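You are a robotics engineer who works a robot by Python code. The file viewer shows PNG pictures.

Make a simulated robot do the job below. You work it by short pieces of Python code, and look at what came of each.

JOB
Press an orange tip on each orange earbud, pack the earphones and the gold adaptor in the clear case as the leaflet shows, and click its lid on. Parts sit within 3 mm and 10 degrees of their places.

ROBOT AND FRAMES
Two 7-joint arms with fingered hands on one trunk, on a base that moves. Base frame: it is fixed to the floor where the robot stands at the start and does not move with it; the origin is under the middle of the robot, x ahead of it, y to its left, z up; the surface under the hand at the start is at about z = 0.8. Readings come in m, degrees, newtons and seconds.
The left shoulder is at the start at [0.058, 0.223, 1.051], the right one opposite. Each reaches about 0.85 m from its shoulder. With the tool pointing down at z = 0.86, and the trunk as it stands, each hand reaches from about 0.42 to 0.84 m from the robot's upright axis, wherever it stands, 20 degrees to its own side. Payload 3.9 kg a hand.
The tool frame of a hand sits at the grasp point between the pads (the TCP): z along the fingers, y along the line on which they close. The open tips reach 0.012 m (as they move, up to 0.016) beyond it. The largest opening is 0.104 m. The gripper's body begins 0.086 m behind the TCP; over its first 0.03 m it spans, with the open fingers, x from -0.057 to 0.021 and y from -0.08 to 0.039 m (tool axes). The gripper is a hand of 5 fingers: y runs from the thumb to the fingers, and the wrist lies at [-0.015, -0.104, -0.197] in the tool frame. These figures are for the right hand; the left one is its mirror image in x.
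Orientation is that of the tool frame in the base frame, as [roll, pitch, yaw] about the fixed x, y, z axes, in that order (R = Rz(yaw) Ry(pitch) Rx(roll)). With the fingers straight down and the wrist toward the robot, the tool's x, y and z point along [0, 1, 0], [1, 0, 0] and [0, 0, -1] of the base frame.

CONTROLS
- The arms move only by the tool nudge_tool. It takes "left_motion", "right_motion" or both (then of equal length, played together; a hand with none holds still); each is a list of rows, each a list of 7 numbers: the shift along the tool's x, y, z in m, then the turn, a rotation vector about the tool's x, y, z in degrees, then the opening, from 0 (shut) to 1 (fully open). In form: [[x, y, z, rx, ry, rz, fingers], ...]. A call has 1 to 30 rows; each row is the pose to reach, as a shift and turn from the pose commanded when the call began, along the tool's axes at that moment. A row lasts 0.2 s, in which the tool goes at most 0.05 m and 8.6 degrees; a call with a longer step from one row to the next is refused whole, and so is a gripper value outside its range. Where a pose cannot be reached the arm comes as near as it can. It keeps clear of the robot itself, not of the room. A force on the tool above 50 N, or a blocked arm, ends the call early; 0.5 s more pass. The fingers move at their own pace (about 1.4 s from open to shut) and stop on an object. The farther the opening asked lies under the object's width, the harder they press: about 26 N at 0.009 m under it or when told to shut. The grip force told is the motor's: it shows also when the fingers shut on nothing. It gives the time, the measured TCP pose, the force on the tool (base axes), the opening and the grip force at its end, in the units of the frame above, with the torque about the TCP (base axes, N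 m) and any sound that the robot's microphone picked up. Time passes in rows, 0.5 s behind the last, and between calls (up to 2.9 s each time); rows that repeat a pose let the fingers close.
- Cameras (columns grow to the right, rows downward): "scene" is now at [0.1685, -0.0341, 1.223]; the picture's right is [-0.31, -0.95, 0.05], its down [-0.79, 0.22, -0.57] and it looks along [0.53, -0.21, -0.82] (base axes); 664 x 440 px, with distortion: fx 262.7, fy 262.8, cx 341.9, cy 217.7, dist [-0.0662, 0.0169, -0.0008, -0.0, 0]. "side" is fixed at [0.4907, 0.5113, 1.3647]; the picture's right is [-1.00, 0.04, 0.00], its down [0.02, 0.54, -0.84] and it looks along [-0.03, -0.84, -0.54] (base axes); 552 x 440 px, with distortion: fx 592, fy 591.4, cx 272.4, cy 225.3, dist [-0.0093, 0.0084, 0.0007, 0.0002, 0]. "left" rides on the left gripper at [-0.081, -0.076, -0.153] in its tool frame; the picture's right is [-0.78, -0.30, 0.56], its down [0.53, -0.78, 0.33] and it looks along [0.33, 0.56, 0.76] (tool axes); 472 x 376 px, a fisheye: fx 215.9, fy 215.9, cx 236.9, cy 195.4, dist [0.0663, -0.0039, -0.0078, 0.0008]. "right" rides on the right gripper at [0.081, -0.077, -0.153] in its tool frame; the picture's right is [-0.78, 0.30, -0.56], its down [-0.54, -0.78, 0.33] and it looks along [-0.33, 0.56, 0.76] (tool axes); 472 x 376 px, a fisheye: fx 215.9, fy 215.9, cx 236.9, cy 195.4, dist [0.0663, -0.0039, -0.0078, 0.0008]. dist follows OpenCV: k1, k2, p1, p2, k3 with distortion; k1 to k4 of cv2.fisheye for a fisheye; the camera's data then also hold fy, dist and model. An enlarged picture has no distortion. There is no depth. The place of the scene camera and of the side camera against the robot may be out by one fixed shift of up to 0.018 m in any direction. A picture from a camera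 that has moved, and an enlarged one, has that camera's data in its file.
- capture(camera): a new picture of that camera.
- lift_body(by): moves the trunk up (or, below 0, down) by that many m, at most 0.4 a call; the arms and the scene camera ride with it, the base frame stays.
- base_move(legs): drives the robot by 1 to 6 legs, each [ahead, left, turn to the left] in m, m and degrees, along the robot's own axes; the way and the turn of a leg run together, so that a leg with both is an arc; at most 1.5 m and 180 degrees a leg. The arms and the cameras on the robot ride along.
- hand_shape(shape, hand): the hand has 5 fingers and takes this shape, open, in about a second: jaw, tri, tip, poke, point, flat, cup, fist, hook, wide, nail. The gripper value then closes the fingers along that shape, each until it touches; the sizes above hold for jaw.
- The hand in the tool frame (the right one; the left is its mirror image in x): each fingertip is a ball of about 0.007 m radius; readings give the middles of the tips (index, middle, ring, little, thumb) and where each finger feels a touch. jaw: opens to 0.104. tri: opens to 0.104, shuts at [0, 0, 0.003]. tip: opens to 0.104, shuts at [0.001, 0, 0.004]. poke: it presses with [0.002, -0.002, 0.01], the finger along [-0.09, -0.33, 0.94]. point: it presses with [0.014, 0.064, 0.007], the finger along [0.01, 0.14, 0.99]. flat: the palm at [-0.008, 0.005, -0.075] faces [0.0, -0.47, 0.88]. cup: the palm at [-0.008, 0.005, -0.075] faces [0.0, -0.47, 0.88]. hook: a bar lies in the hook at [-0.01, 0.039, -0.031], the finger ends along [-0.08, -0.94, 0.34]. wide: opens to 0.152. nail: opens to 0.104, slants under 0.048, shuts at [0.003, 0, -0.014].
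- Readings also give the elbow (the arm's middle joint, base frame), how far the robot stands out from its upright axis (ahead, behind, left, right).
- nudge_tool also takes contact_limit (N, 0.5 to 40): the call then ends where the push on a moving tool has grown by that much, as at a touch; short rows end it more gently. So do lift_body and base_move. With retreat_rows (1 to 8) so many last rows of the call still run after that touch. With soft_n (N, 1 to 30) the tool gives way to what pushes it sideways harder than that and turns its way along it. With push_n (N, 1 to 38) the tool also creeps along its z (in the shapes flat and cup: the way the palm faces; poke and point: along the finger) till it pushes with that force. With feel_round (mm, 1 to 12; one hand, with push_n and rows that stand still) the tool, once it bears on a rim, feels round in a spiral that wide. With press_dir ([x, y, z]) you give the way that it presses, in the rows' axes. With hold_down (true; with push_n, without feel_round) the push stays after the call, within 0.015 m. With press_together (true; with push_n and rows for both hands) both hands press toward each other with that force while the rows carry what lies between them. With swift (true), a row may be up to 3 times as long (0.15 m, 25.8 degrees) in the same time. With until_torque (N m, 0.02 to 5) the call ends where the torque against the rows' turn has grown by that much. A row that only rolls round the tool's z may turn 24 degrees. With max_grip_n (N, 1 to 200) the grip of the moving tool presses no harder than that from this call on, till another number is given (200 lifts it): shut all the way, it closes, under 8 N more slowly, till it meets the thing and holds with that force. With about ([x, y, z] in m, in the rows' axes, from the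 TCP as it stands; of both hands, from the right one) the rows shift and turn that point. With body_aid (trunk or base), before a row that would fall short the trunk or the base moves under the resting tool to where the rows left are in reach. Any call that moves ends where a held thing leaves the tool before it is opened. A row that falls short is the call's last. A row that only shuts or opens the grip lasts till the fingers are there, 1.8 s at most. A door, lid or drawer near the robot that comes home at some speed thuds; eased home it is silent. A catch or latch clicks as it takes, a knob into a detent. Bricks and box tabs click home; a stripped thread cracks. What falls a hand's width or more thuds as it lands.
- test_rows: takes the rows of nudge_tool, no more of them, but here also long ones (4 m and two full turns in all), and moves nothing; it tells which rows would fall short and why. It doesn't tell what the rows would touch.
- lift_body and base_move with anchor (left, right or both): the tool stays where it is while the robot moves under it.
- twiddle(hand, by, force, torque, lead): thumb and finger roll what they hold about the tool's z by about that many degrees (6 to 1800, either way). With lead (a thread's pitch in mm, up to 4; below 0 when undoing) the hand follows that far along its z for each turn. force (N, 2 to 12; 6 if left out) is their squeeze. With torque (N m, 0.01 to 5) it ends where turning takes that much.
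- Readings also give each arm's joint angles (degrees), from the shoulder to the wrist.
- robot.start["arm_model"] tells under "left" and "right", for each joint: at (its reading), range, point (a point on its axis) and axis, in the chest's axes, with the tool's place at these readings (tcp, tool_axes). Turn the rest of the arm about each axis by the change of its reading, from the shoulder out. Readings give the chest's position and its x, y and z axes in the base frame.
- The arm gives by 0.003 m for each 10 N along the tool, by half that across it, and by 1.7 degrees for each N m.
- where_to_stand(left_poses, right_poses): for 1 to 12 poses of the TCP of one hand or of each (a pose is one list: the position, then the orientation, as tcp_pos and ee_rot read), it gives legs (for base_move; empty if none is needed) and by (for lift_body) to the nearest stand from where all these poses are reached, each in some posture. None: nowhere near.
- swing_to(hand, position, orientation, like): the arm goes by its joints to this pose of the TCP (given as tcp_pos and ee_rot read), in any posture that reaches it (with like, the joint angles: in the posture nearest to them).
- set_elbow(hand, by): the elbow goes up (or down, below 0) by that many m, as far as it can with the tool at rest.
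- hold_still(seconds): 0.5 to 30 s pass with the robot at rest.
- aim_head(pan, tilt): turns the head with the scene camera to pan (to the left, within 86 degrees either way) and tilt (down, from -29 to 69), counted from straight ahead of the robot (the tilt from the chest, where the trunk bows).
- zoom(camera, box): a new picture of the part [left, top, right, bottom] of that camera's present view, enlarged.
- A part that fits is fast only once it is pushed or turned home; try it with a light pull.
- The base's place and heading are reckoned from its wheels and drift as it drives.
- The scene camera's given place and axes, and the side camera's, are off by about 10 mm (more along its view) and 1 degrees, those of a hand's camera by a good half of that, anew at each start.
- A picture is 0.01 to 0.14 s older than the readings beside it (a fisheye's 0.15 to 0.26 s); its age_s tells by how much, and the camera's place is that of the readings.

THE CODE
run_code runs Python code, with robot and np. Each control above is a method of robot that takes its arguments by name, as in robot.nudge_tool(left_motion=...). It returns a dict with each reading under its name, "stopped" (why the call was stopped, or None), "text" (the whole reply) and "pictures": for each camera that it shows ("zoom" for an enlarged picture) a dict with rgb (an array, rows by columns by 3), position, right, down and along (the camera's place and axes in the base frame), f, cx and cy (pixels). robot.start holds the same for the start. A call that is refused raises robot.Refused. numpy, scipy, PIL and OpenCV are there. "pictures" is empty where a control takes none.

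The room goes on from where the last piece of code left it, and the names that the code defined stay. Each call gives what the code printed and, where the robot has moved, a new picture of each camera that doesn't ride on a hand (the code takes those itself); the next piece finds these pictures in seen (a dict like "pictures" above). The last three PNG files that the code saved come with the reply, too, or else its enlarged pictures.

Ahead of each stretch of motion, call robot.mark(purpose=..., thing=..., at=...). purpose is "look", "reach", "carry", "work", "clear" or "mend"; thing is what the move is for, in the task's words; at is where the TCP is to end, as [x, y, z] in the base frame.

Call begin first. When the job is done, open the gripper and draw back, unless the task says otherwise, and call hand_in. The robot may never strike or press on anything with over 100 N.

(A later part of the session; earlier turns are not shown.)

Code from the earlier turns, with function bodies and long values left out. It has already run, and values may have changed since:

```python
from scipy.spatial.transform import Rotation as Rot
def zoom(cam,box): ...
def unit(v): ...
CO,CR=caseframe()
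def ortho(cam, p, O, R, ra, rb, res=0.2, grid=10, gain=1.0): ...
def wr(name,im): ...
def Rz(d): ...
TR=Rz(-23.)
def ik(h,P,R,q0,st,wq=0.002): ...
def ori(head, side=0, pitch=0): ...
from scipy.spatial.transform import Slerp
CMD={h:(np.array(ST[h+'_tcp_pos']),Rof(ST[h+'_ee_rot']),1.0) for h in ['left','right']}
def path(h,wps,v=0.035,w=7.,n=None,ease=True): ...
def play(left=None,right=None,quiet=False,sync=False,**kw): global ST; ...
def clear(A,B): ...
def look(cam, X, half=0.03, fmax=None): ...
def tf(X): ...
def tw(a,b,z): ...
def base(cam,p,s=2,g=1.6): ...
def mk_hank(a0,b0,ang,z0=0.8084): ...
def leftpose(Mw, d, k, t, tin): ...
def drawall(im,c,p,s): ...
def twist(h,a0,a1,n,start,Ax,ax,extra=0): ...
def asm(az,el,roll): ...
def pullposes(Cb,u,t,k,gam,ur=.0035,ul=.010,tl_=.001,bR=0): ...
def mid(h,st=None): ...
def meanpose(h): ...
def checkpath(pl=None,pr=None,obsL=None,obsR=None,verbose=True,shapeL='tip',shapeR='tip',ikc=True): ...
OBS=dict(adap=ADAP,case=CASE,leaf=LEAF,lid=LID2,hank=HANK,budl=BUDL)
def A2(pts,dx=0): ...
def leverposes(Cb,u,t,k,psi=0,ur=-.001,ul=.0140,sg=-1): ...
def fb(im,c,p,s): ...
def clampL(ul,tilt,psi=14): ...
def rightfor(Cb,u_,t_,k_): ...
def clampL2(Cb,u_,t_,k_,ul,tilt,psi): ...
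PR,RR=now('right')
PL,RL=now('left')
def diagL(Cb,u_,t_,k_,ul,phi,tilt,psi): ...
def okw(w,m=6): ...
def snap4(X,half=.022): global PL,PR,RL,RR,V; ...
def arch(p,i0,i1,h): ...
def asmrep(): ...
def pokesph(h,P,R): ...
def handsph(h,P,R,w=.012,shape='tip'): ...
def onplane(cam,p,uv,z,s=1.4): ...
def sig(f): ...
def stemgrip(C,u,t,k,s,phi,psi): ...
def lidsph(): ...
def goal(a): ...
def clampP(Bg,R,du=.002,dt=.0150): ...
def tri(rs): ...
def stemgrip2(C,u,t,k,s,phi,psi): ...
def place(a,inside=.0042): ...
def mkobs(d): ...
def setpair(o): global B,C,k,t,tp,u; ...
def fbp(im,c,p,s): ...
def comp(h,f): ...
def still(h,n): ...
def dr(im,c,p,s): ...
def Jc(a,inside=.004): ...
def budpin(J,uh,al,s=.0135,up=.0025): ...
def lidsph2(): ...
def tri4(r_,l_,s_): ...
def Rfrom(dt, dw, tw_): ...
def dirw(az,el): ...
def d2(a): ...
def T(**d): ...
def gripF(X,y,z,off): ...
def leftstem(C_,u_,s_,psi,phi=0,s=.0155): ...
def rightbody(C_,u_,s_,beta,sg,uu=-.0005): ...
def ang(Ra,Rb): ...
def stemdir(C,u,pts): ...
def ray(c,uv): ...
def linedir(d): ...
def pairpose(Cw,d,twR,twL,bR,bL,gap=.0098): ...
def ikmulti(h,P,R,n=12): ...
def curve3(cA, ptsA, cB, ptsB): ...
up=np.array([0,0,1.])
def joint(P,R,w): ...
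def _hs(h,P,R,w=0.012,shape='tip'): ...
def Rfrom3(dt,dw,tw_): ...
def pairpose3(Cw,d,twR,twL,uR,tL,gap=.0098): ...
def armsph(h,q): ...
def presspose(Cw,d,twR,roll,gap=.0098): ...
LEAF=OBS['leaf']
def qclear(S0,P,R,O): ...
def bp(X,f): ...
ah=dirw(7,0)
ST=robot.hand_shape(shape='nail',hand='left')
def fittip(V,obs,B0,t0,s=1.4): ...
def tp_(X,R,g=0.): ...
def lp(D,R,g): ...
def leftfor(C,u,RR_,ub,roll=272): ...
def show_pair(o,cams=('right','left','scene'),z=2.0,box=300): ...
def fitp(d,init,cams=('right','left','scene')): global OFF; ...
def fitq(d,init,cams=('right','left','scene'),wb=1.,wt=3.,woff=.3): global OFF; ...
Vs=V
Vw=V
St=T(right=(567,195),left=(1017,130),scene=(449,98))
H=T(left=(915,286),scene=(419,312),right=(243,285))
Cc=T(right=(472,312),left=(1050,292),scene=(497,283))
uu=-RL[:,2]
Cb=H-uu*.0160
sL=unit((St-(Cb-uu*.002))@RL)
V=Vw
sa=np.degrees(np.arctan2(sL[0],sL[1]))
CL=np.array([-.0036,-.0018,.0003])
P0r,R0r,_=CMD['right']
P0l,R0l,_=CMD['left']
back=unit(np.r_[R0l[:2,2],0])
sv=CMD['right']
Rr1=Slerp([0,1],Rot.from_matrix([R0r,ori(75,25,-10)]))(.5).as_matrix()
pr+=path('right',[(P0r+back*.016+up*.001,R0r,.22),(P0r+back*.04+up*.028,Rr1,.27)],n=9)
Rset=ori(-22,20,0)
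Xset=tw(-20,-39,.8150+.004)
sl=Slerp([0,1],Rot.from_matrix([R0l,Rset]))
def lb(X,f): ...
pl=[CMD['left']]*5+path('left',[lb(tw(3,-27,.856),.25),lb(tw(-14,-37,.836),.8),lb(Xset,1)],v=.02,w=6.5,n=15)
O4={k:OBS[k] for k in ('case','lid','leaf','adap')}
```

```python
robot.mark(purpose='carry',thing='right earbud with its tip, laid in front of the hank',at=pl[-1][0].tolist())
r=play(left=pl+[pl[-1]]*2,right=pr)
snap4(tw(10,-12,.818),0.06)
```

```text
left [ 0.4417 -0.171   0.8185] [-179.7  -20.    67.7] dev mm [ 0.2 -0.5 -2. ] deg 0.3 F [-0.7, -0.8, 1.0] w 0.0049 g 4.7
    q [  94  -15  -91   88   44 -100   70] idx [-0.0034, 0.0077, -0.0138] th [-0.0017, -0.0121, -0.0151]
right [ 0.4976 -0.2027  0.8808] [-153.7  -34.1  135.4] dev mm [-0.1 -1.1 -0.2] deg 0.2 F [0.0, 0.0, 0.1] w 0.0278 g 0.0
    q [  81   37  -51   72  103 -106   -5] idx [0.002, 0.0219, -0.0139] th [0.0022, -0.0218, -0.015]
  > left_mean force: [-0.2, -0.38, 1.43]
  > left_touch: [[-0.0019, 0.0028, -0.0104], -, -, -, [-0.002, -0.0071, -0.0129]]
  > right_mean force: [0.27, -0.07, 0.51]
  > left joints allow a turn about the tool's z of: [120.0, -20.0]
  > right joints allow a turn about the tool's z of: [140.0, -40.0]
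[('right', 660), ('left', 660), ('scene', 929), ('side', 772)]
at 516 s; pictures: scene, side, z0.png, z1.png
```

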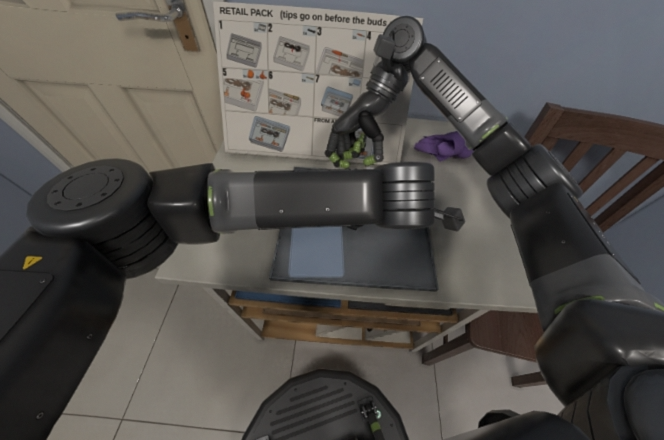

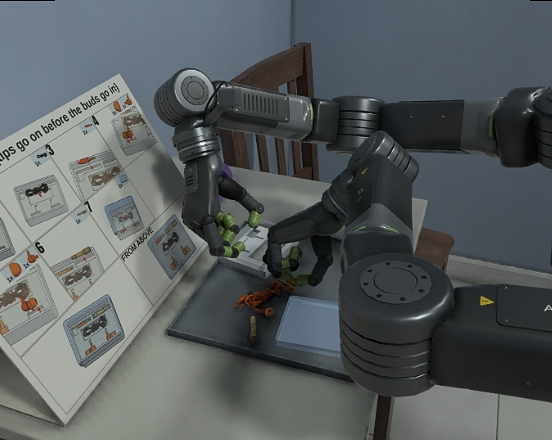

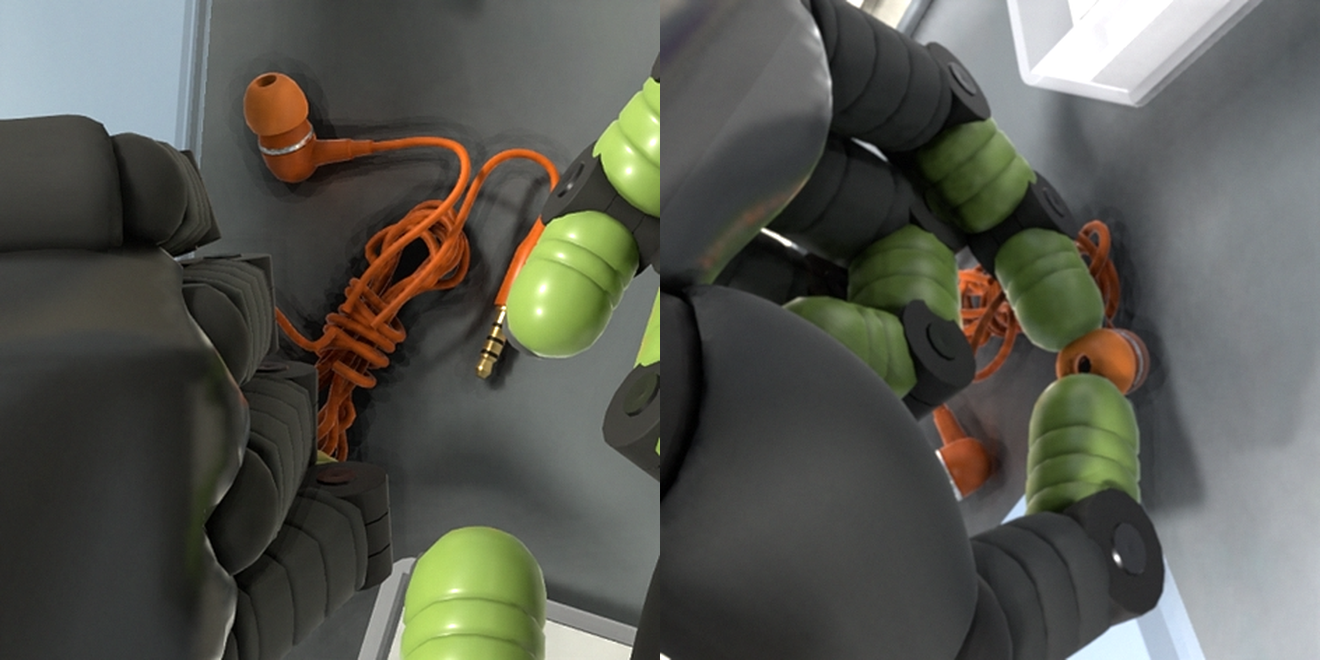

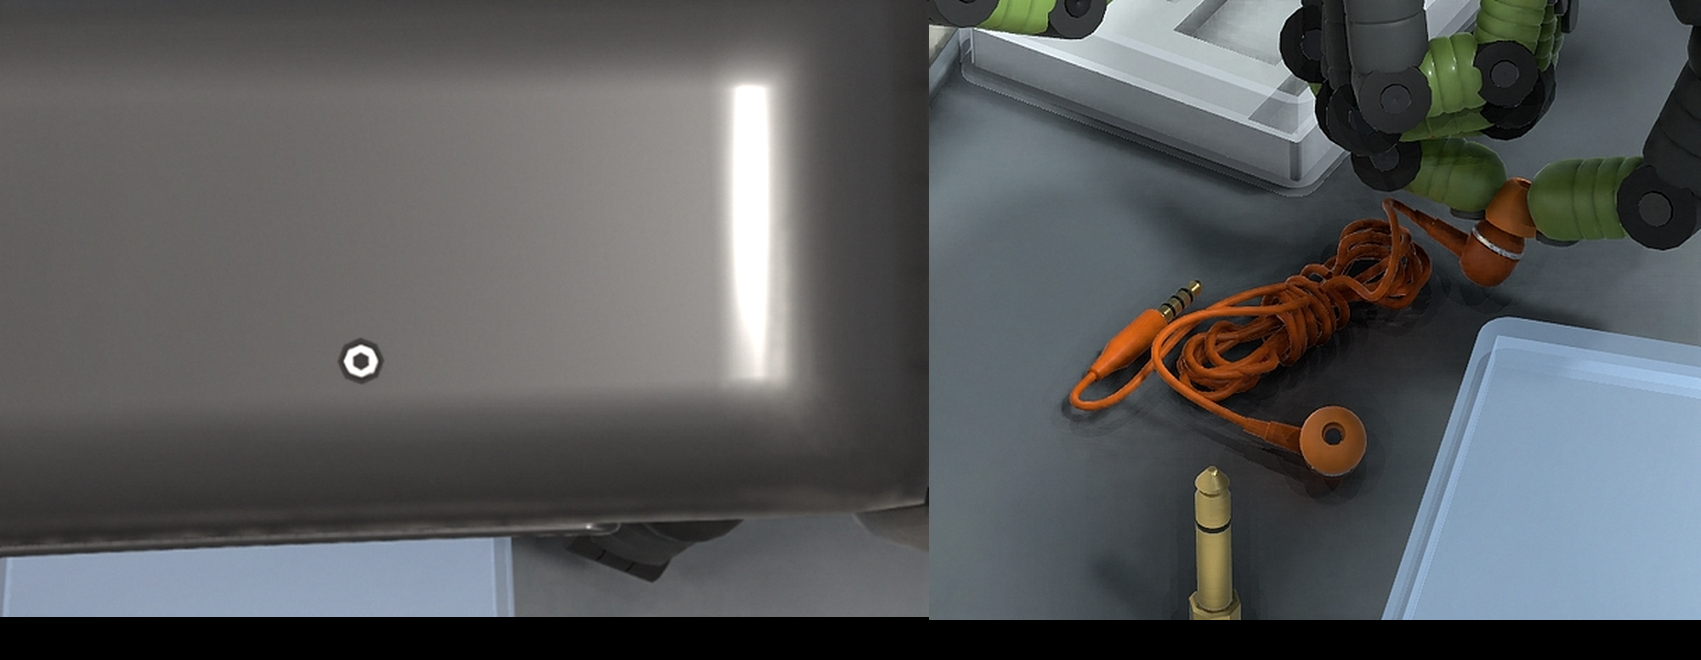

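```python
P0,R0c,_=CMD['left']
Ppark=tw(-85,55,.885);Rpark=ori(-16,-35,0)
pl=[(P0+up*.001,R0c,.15),(P0+up*.001,R0c,.2)]
sv=CMD['left'];CMD['left']=pl[-1]
pl+=path('left',[(P0-R0c[:,2]*.018-ah*.004,R0c,.2),(tw(-55,-10,.872),ori(-20,-3,0),.2),(Ppark,Rpark,.2)],n=13);CMD['left']=sv
w_=checkpath(pl,None,O4,O4,shapeL='nail',shapeR='nail')
robot.mark(purpose='clear',thing='right earbud',at=Ppark.tolist())
r=play(left=pl+[pl[-1]])
snap4(tw(12,-8,.818),0.058)
ims=[ortho(c,V[c],tw(0,0,.8145),TR,(-50,75),(-65,55),res=.2,gain=1.4) for c in ('right','scene','left')]
wr('z2.png',np.hstack(ims))
```

```text
15 rows {'l-case': (9.8, 1), 'l-lid': (11.4, 0), 'l-leaf': (111.1, 1), 'l-adap': (58.8, 10), 'l-low': (18.5, 0), 'l-ikerr': (-0.0, 14), 'l-margin': (6.4, 2), 'l-tab': (164.0, 0), 'hands': (15.4, 2)} {'left': [88, 34, -79, 127, 52, -62, 94], 'right': [81, 37, -51, 72, 103, -106, -5]}
left [ 0.4178 -0.0617  0.8849] [-180.    35.    73.9] dev mm [ 2.3 -0.7 -0.1] deg 0.1 F [0.3, 0.8, -0.9] w 0.0201 g 0.1
    q [ 82  32 -72 127  52 -66  90] idx [-0.0028, 0.0176, -0.0129] th [-0.0015, -0.0188, -0.0151]
  > left joints allow a turn about the tool's z of: [40.0, -100.0]
[('right', 660), ('left', 660), ('scene', 929), ('side', 772)]
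at 520 s; pictures: scene, side, z0.png, z1.png, z2.png
```

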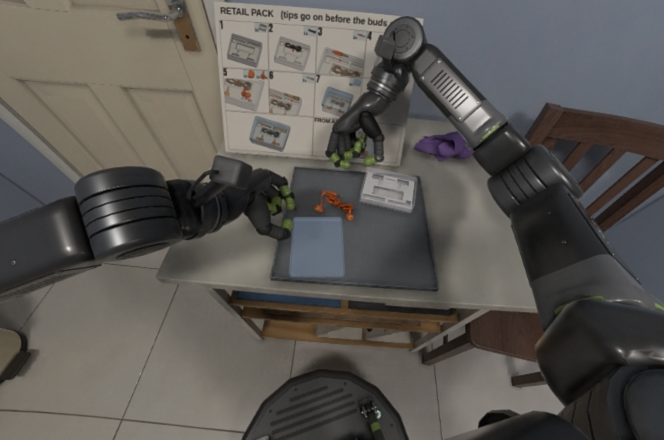

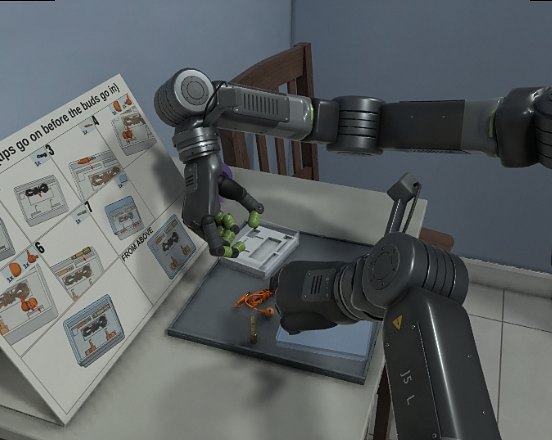

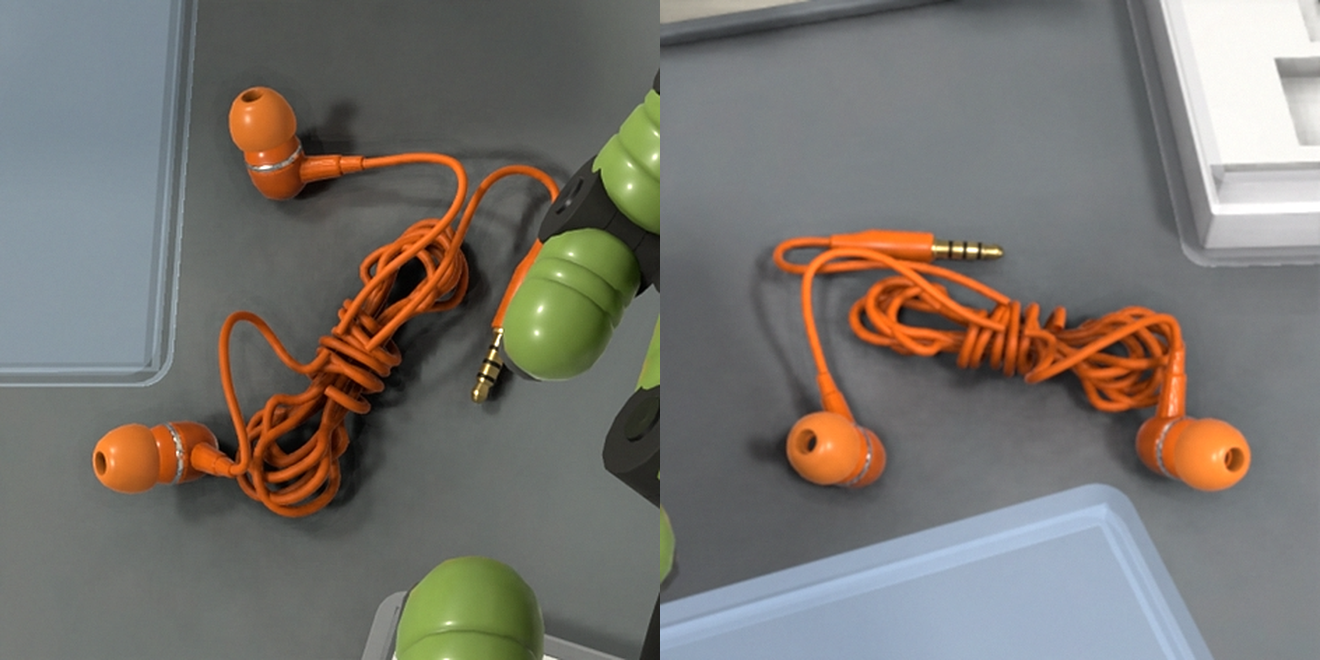

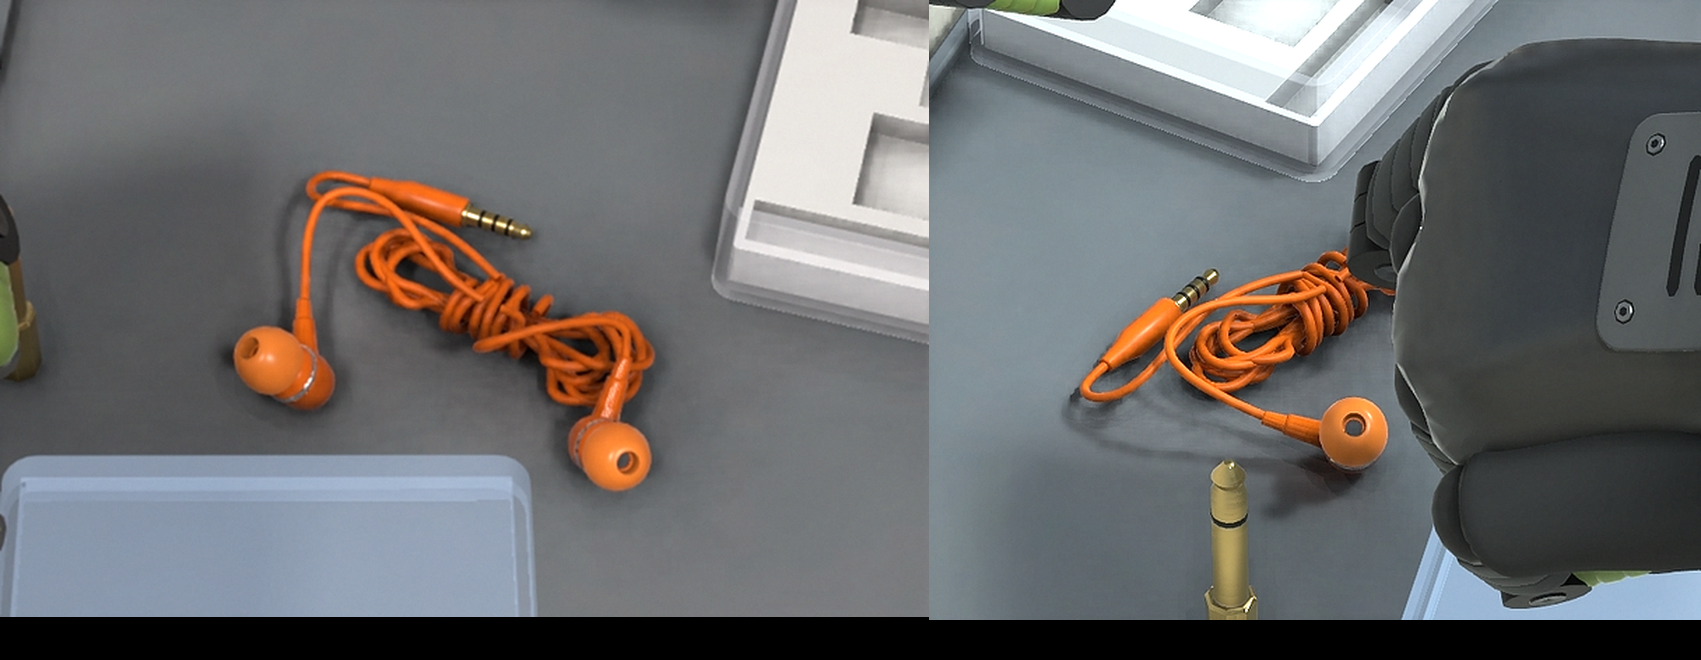

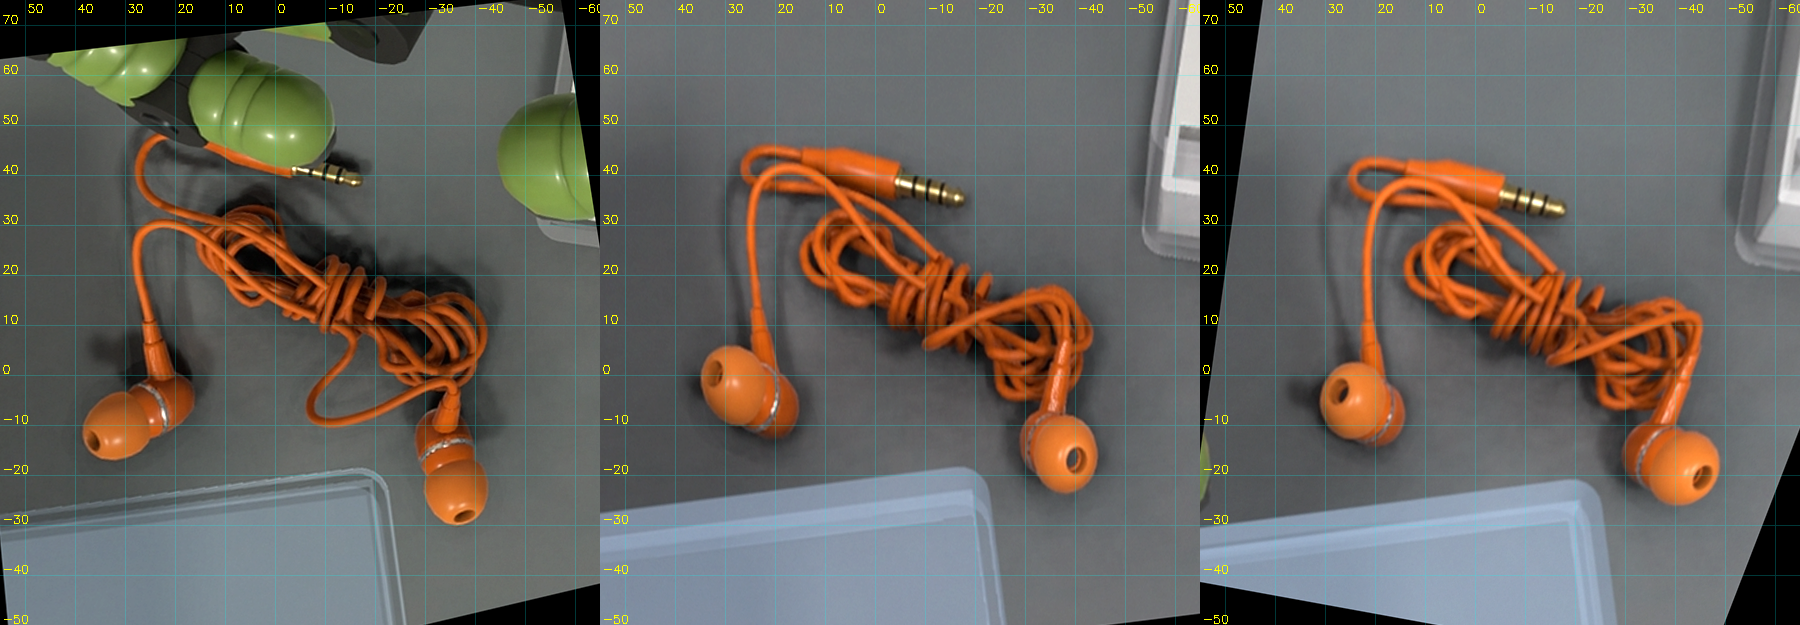

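```python
V4=V
print('budL');BLc=T(right=(275,172),left=(858,457),scene=(308,381));BLh=T(right=(253,95),left=(808,439),scene=(250,347),side=(1354,425))
print('budR');BRc=T(right=(188,452),left=(1165,447),scene=(597,442));BRh=T(right=(101,461),left=(1236,459),scene=(627,462))
print('stem tops');SLt=T(right=(362,163),left=(824,373),scene=(303,299),side=(1266,418));SRt=T(right=(236,470),left=(1179,348),scene=(624,358))
print('plug');Pt=T(right=(479,400),left=(1003,252),scene=(531,234),side=(1216,272));Ps=T(left=(832,242),scene=(372,184),side=(1104,362));Pm=T(right=(499,331),left=(934,246),scene=(468,212),side=(1177,306))
print('hank');Hc=T(right=(350,358),left=(1012,338),scene=(497,315),side=(1312,312))
print('cord R');c1=T(right=(240,316),left=(1030,379),scene=(480,347))
pc=look('scene',CO+CR@np.array([.01,0,0]),.062)
wr('z0.png',ortho('scene',pc,CO,CR,(-42,62),(-64,64),res=.14,gain=1.0))
ps=look('side',CO+CR@np.array([.01,0,0]),.07)
wr('z1.png',ortho('side',ps,CO,CR,(-42,62),(-64,64),res=.14,gain=1.0))
pz=zoom('side',[135,205,215,290]);wr('z2.png',base('side',pz,1.6,1.5))
```

```text
budL
[-6.5 20.2  0.4] [-1.   1.3 -1.6 -1.   0.   0.5]
[-9.8 30.  13.6] [-1.3  1.4 -1.7 -1.1  0.2  0.3 -0.2  0.3]
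budR
[-13.2 -34.3  -1. ] [-0.8  0.9 -1.2 -1.2 -0.1  1. ]
[-25.2 -39.8  10.9] [-1.2  1.3 -1.9 -0.9  0.1  0.6]
stem tops
[10.3 23.   3.4] [-1.2  1.  -1.6 -1.   0.4  0.5 -0.4  0.1]
[ -0.9 -37.9  10.3] [-1.2  1.3 -2.  -0.7  0.3  0.3]
plug
[ 37.5 -18.   -2.6] [-1.6  1.4 -1.6 -1.4  0.2  0.3 -0.3  0.6]
[45.6 13.7 -2.4] [-1.  -1.3  0.8  0.5  0.8  0.6]
[39.9 -5.  -1.1] [-1.2  1.3 -1.3 -1.2 -0.1  0.5 -0.2  0.2]
hank
[ 14.5 -13.2  -0.6] [-0.1  1.1 -1.8 -0.8  0.1  0.5  0.9 -0.3]
cord R
[ -4.2 -10.7  12.7] [-0.7  1.  -0.9 -1.  -0.4  0.6]
at 520 s; pictures: z0.png, z1.png, z2.png
```

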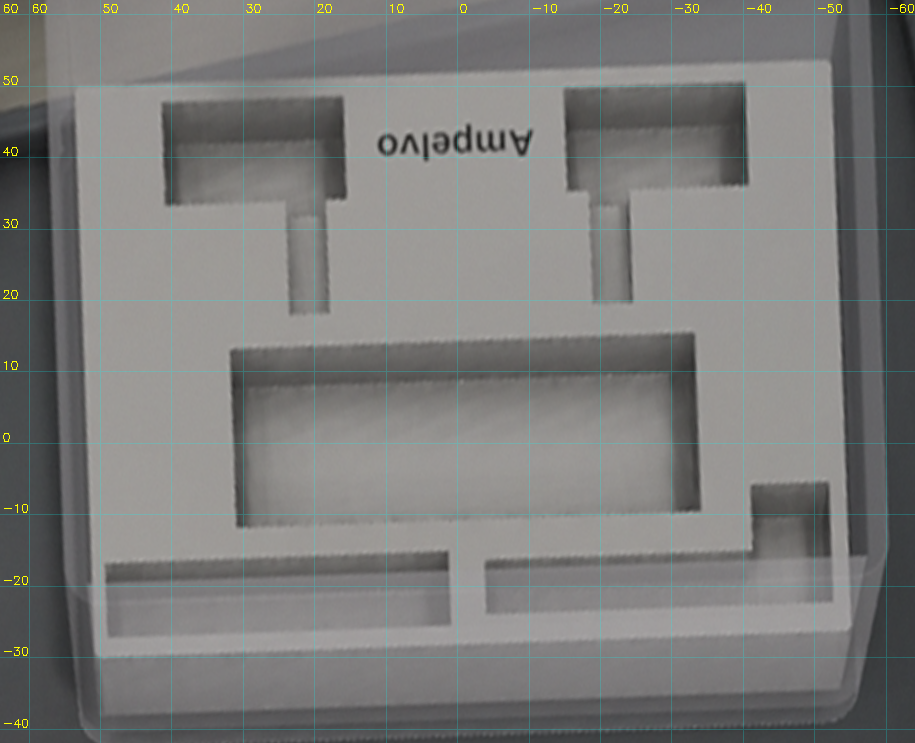

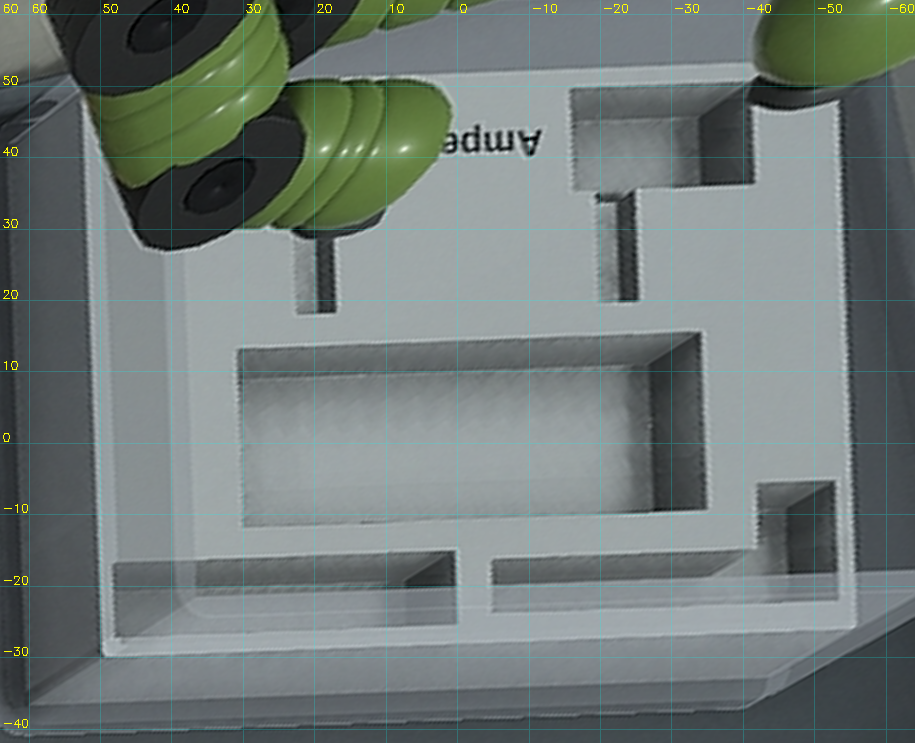

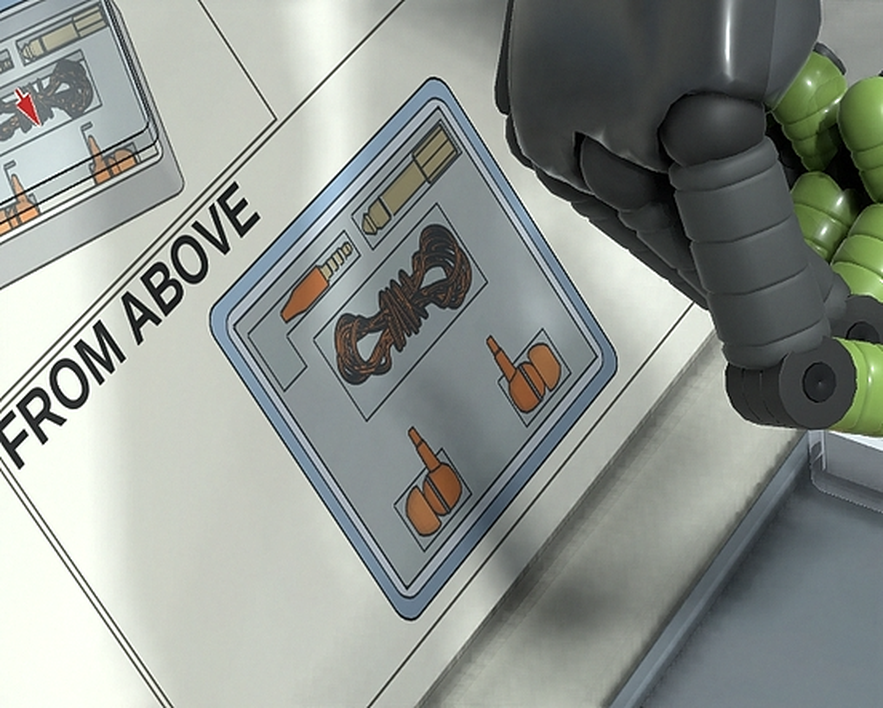

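```python
CO_old,CR_old=CO.copy(),CR.copy()
CO=CO_old+CR_old@np.array([1.95,-1.5,0])*1e-3;CR=Rz(2.07)@CR_old
def cw(a,b,h): return CO+CR@np.array([a,b,h])*1e-3
def cfr(X): return np.round((np.array(X)-CO)@CR*1e3,1)
CH=np.degrees(np.arctan2(CR[1,0],CR[0,0]));print('case heading',CH,tf(CO))
def mk_case():
    S=[]
    for h in (10.7,7.7,4):
        for b in np.arange(-54,54.1,3): S+=[np.r_[cw(-30.8,b,h),.0016],np.r_[cw(51.2,b,h),.0016]]
        for a in np.arange(-30,51,3): S+=[np.r_[cw(a,-54.3,h),.0016],np.r_[cw(a,54.3,h),.0016]]
    return np.array(S)
OBS['case']=mk_case();OBS['hank']=mk_hank(14.3,-13.3,-22)
HR=TR@Rz(-22);HO=tw(14.3,-13.3,.8084)
def hw_(a,b,h): return HO+HR@np.array([a,b,h])*1e-3
def hf(X): return np.round((np.array(X)-HO)@HR*1e3,1)
for nm,X in (('budL',BLc),('tipL',BLh),('budR',BRc),('tipR',BRh),('plug tip',Pt),('sleeve end',Ps),('loop',c1)): print(nm,hf(X))
TB=np.array([.0006,-.0005,.0037])
Rg=ori(135,0,0);Pg=hw_(0,-1,9.8)-Rg@TB
q=np.array(ST['right_joint angles'])
for hd,X in ((135,hw_(0,-1,9.8)),(135,hw_(0,0,60)),(90,tw(30,-45,.87)),(45,tw(50,-80,.87)),(0,tw(65,-110,.87)),(CH,cw(0,0,45)),(CH,cw(0,0,9.8))):
    R=ori(hd,0,0);q,e,er,m=ik('right',X-R@TB,R,q,ST);S=handsph('right',X-R@TB,R,.024,'tip')
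    print(round(hd),round(e,1),round(m),q.round(),'leaf',clear(S,LEAF)[0],'arm-leaf',clear(armsph('right',q),LEAF)[0],'case',clear(S,OBS['case'])[0],'L',clear(S,handsph('left',*CMD['left'][:2],.02,'nail'))[0])
print(tf(CMD['right'][0]),clear(handsph('right',*CMD['right'][:2],.104,'tip'),LEAF),clear(handsph('right',*CMD['right'][:2],.104,'tip'),OBS['case']))
```

```text
case heading -31.644651547059652 [  54.  -113.9    6.2]
budL [-31.8  23.3   6. ]
tipL [-38.6  31.1  19.2]
budR [-17.7 -29.7   4.6]
tipR [-26.7 -39.3  16.5]
plug tip [23.2  4.3  3. ]
sleeve end [18.9 36.7  3.2]
loop [-18.1  -4.6  18.3]
135 0.0 23 [ 93.  39. -84.  82. 122. -92. -92.] leaf 78.2 arm-leaf 83.0 case 22.8 L 40.8
135 0.0 22 [103.  39. -90.  82. 129. -93. -91.] leaf 103.6 arm-leaf 108.4 case 42.8 L 43.5
90 0.0 41 [ 95.  56. -78.  98. 116. -74. -51.] leaf 111.3 arm-leaf 137.7 case 30.6 L 88.3
45 0.0 30 [ 92.  69. -75. 114.  90. -61.   0.] leaf 82.3 arm-leaf 191.9 case 30.1 L 139.2
0 0.0 20 [ 95.  69. -79. 124.  62. -75.  57.] leaf 74.1 arm-leaf 232.6 case 37.0 L 133.4
-32 0.0 17 [ 115.   60. -102.  127.   59.  -91.   98.] leaf 80.9 arm-leaf 251.7 case 27.3 L 106.3
-32 0.0 17 [ 110.   60. -104.  127.   54.  -89.  101.] leaf 64.1 arm-leaf 233.8 case 1.3 L 88.9
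[ 45.6 -42.4  67. ] (np.float64(40.7), 67, 117) (np.float64(55.9), 55, 121)
at 520 s; pictures: none, as the robot has not moved
```

```python
robot.mark(purpose='reach',thing='hank of the earphones',at=Pg.tolist())
ST=robot.hand_shape(shape='tip',hand='right');CMD['right']=(CMD['right'][0],CMD['right'][1],1.0)
def rb(X,R,g): return (X-R@TB,R,g)
pr=path('right',[rb(hw_(8,-2,58),ori(125,10,-5),.42),rb(hw_(0,5,38),Rg,.27),rb(hw_(0,5,23),Rg,.26)],n=12)
w_=checkpath(None,pr,O4,O4,shapeL='nail',shapeR='tip');print(max(ang(pr[i][1],pr[i+1][1]) for i in range(len(pr)-1)),ang(pr[0][1],CMD['right'][1]))
r=play(right=pr+[pr[-1]]*2)
snap4(hw_(0,2,12),0.04)
```

```text
12 rows {'r-case': (26.6, 11), 'r-lid': (21.8, 11), 'r-leaf': (48.4, 0), 'r-adap': (32.4, 11), 'r-low': (15.9, 11), 'r-ikerr': (-0.0, 11), 'r-margin': (20.9, 6), 'r-tab': (176.0, 0), 'hands': (38.9, 11)} {'left': [82, 32, -72, 127, 52, -66, 90], 'right': [99, 38, -91, 81, 126, -91, -93]}
8.45062571352645 6.973817336405321
right [ 0.4835 -0.1609  0.8357] [-179.9   -0.2 -135.1] dev mm [-0.4 -2.6  0.6] deg 0.2 F [-0.2, 0.3, -0.6] w 0.025 g 0.1
    q [  85   36  -67   80  113 -102  -87] idx [0.0003, 0.0152, 0.0031] th [0.0001, -0.0181, 0.0021]
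  > left_mean force: [0.03, -0.08, 0.09]
  > right_mean force: [0.0, 0.01, -0.55]
  > right joints allow a turn about the tool's z of: [240.0, -100.0]
[('right', 660), ('left', 660), ('scene', 929), ('side', 772)]
at 525 s; pictures: scene, side, z0.png, z1.png
```

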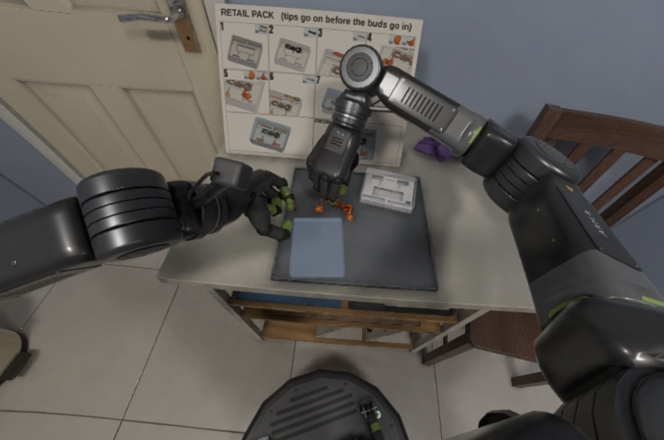

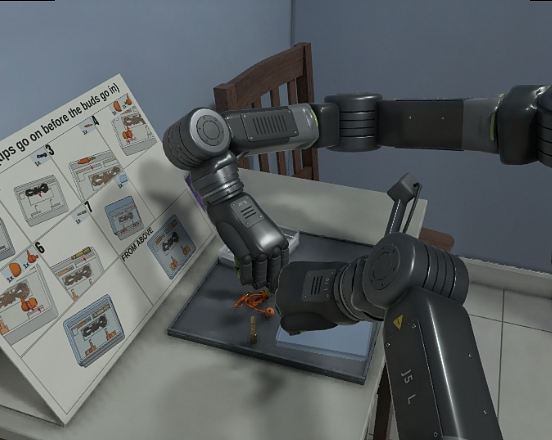

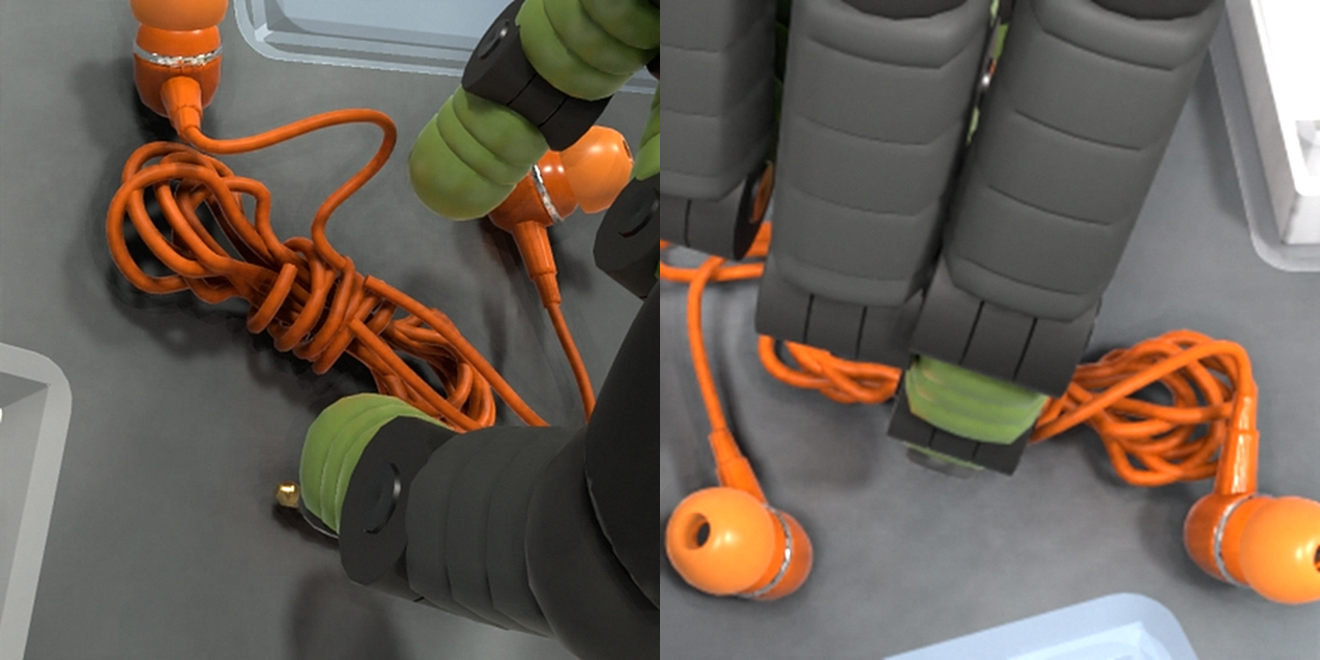

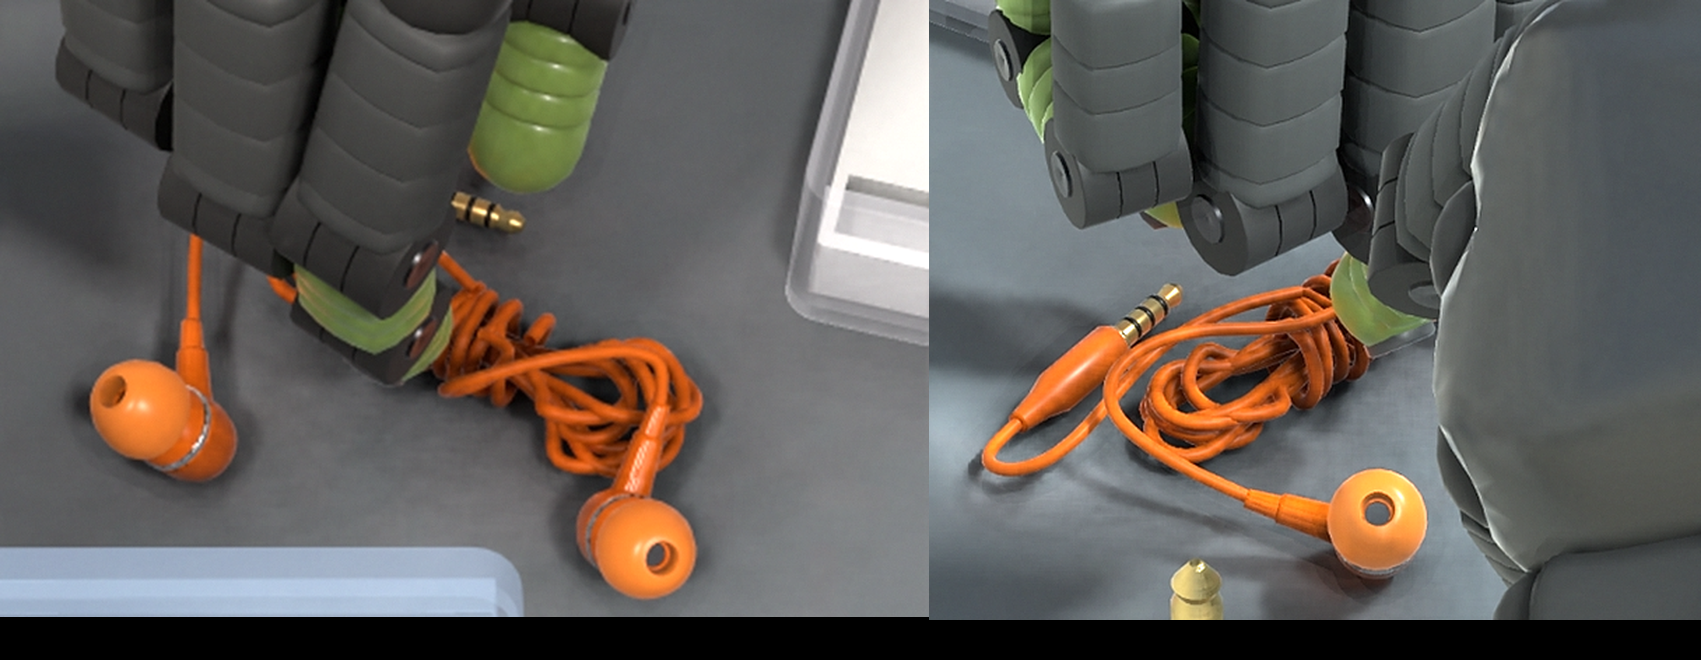

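```python
Fi=T(right=(463,168),side=(1386,290))
Ft=T(right=(370,463),scene=(526,138))
Hc=T(right=(318,305),scene=(487,343),side=(1318,345))
Pt=T(right=(283,494),scene=(520,223),side=(1178,288))
c1=T(right=(391,128),scene=(446,388),left=(1037,437))
for nm,X in (('idx',Fi),('th',Ft),('waist',Hc),('plug',Pt),('loop',c1)): print(nm,hf(X))
print('readings',[hf(PR+RR@np.array(ST['right_fingertips'][i])) for i in (0,4)])
```

```text
[-0.5 -1.4 22. ] [ 0.5  1.4  1.5 -0.1]
[ 34.6 -16.4  19.7] [-1.  -0.5 -0.9 -0.8]
[ 13.5 -12.5   1.6] [-1.4  1.1 -2.5 -0.2  1.4 -1.3]
[ 36.1 -16.3   0.3] [-0.9 -0.  -1.1 -0.4  0.3 -0.3]
[ -7.6 -10.5  17.6] [-0.7 -0.5 -0.5  0.5 -0.4 -1. ]
idx [-18.2   5.5  27.6]
th [20.   4.8 25.3]
waist [-1.1  0.4  7.2]
plug [21.3  5.4  5.9]
loop [-21.4  -5.6  23.2]
readings [array([-15.8,   4.6,  24.7]), array([17.5,  4.7, 25.7])]
at 525 s; pictures: none, as the robot has not moved
```

```python
P0,R0c,g0=CMD['right'];D=lambda a,b,h:HR@np.array([a,b,h])*1e-3
pr=path('right',[(P0+D(-1.5,-2,-9),None,None),(P0+D(-2,-6.3,-13),None,None),(P0+D(-2,-6.6,-15.3),None,None)],n=5)
r=play(right=pr,contact_limit=4)
P0,R0c,g0=CMD['right']
r=play(right=[(P0,R0c,0.)]*5,max_grip_n=5)
snap4(hw_(0,0,10),0.04)
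```

```text
right [ 0.4778 -0.1621  0.8217] [-179.9   -0.2 -135.1] dev mm [ 0.  -0.5  1.9] deg 0.2 F [-0.4, 0.5, 0.9] w 0.0272 g 0.0
    q [  83   37  -67   82  112 -100  -87] idx [0.0001, 0.0209, 0.0036] th [0.0003, -0.0224, 0.0035]
  > right joints allow a turn about the tool's z of: [230.0, -100.0]
right [ 0.4778 -0.1622  0.822 ] [-179.9   -0.2 -135.1] dev mm [ 0.  -0.6  2.2] deg 0.2 F [0.9, 1.2, 1.3] w 0.0017 g 5.2
    q [  83   37  -67   82  112 -100  -87] idx [0.0024, 0.0035, 0.0044] th [0.0006, -0.0177, 0.0037]
  > left_mean force: [-0.27, -0.04, -0.01]
  > right_mean force: [0.07, -0.01, 0.52]
  > right_touch: [[0.0004, -0.0008, 0.0039], -, -, -, [0.0011, -0.013, 0.0041]]
  > right joints allow a turn about the tool's z of: [230.0, -100.0]
[('right', 660), ('left', 660), ('scene', 929), ('side', 772)]
at 529 s; pictures: scene, side, z0.png, z1.png
```

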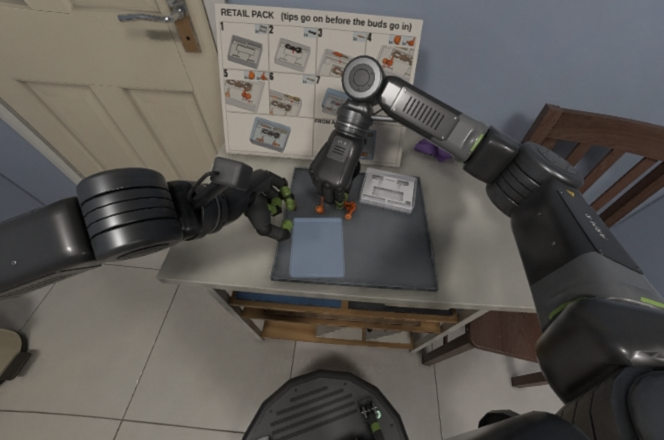

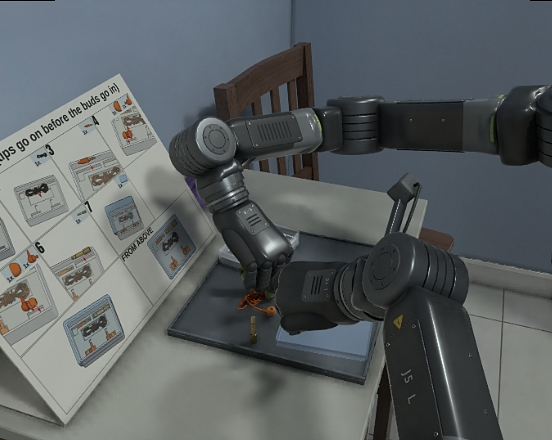

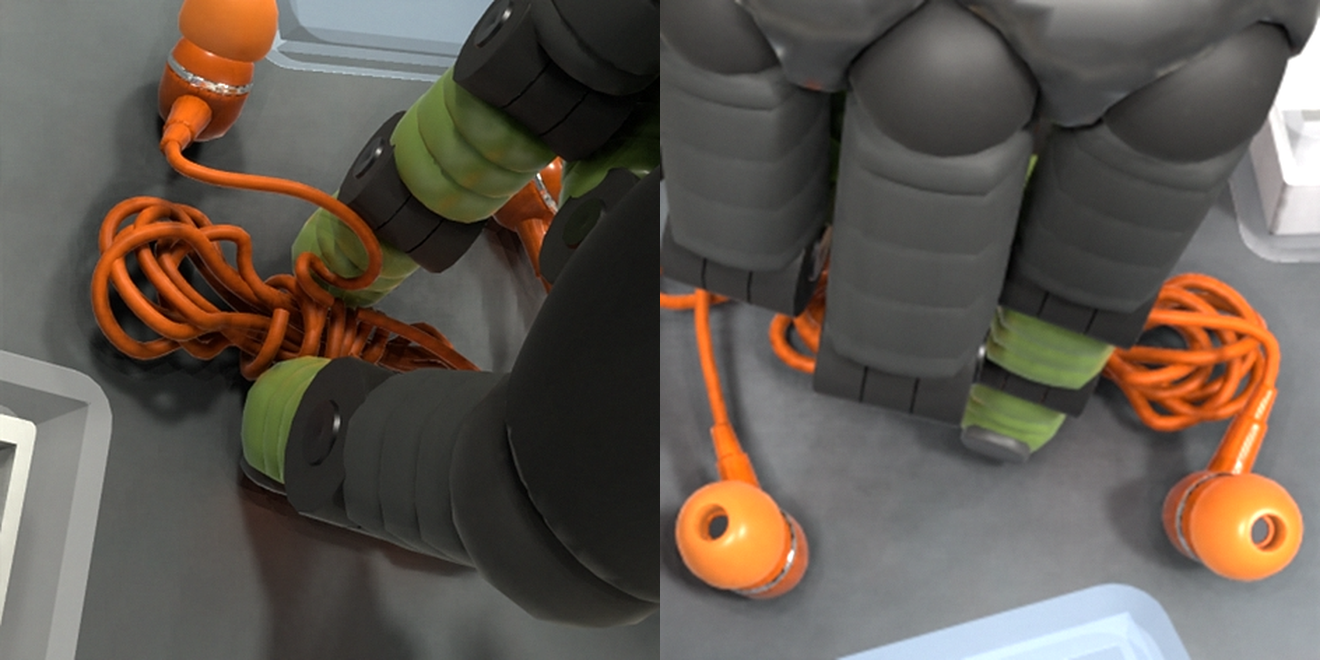

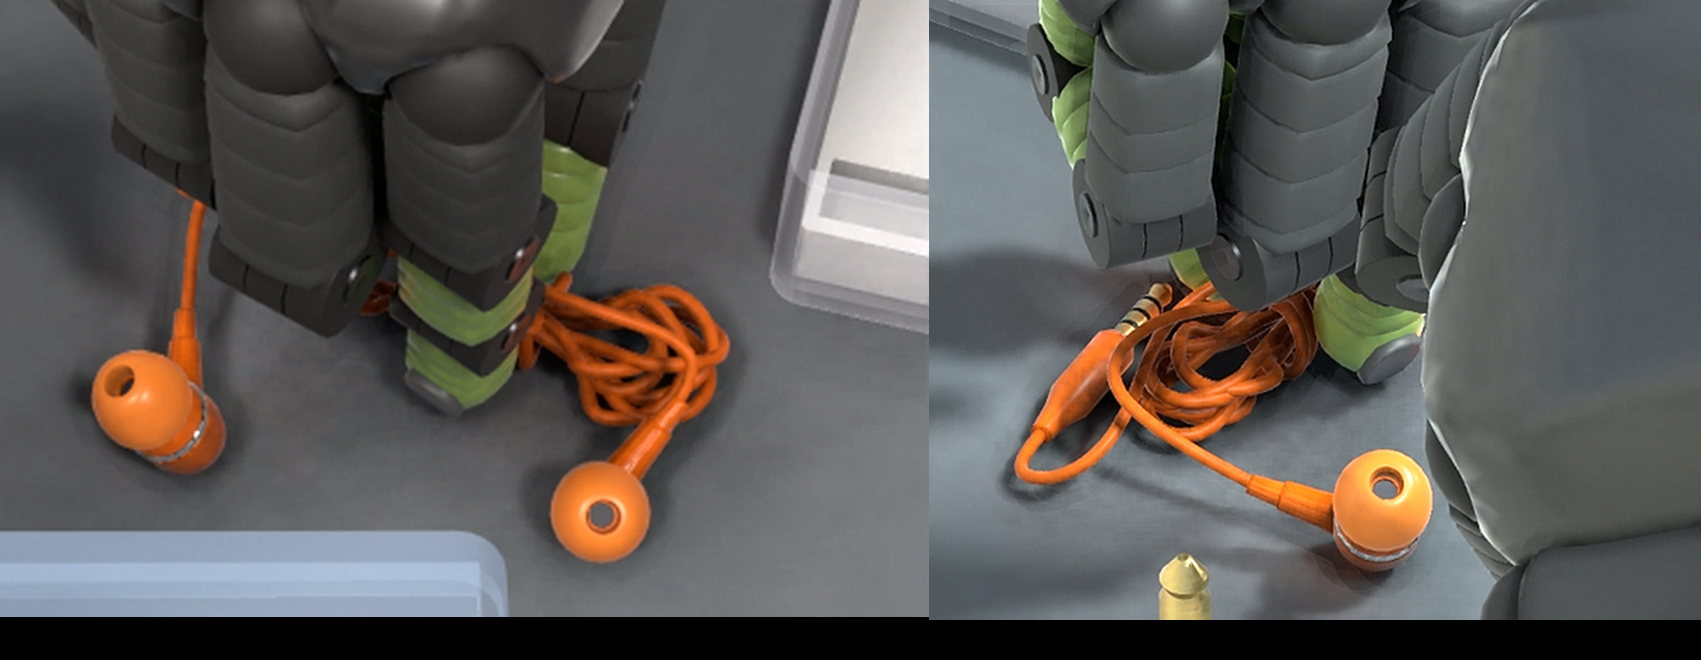

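```python
robot.mark(purpose='carry',thing='hank of the earphones, into the big pocket',at=(cw(0,0,9.8)-ori(CH,0,0)@TB).tolist())
P0,R0c,_=CMD['right']
pr=path('right',[(P0+up*.045,None,0.)],n=6)
r=play(right=pr+[pr[-1]]*2)
snap4(hw_(0,0,42),0.055)
```

```text
right [ 0.4774 -0.1631  0.8662] [-179.9   -0.2 -135.1] dev mm [-0.4 -1.5  1.4] deg 0.2 F [-0.9, 0.2, 0.5] w 0.0016 g 4.8
    q [  87   37  -65   82  115 -104  -83] idx [0.0024, 0.0035, 0.0044] th [0.0006, -0.0177, 0.0037]
  > left_mean force: [0.28, 0.05, 0.42]
  > right_mean force: [-0.23, 0.12, 0.35]
  > right_touch: [[0.0016, -0.0001, 0.0048], -, -, -, [0.0006, -0.0131, 0.0044]]
  > right joints allow a turn about the tool's z of: [240.0, -100.0]
[('right', 660), ('left', 660), ('scene', 929), ('side', 772)]
at 532 s; pictures: scene, side, z0.png, z1.png
```

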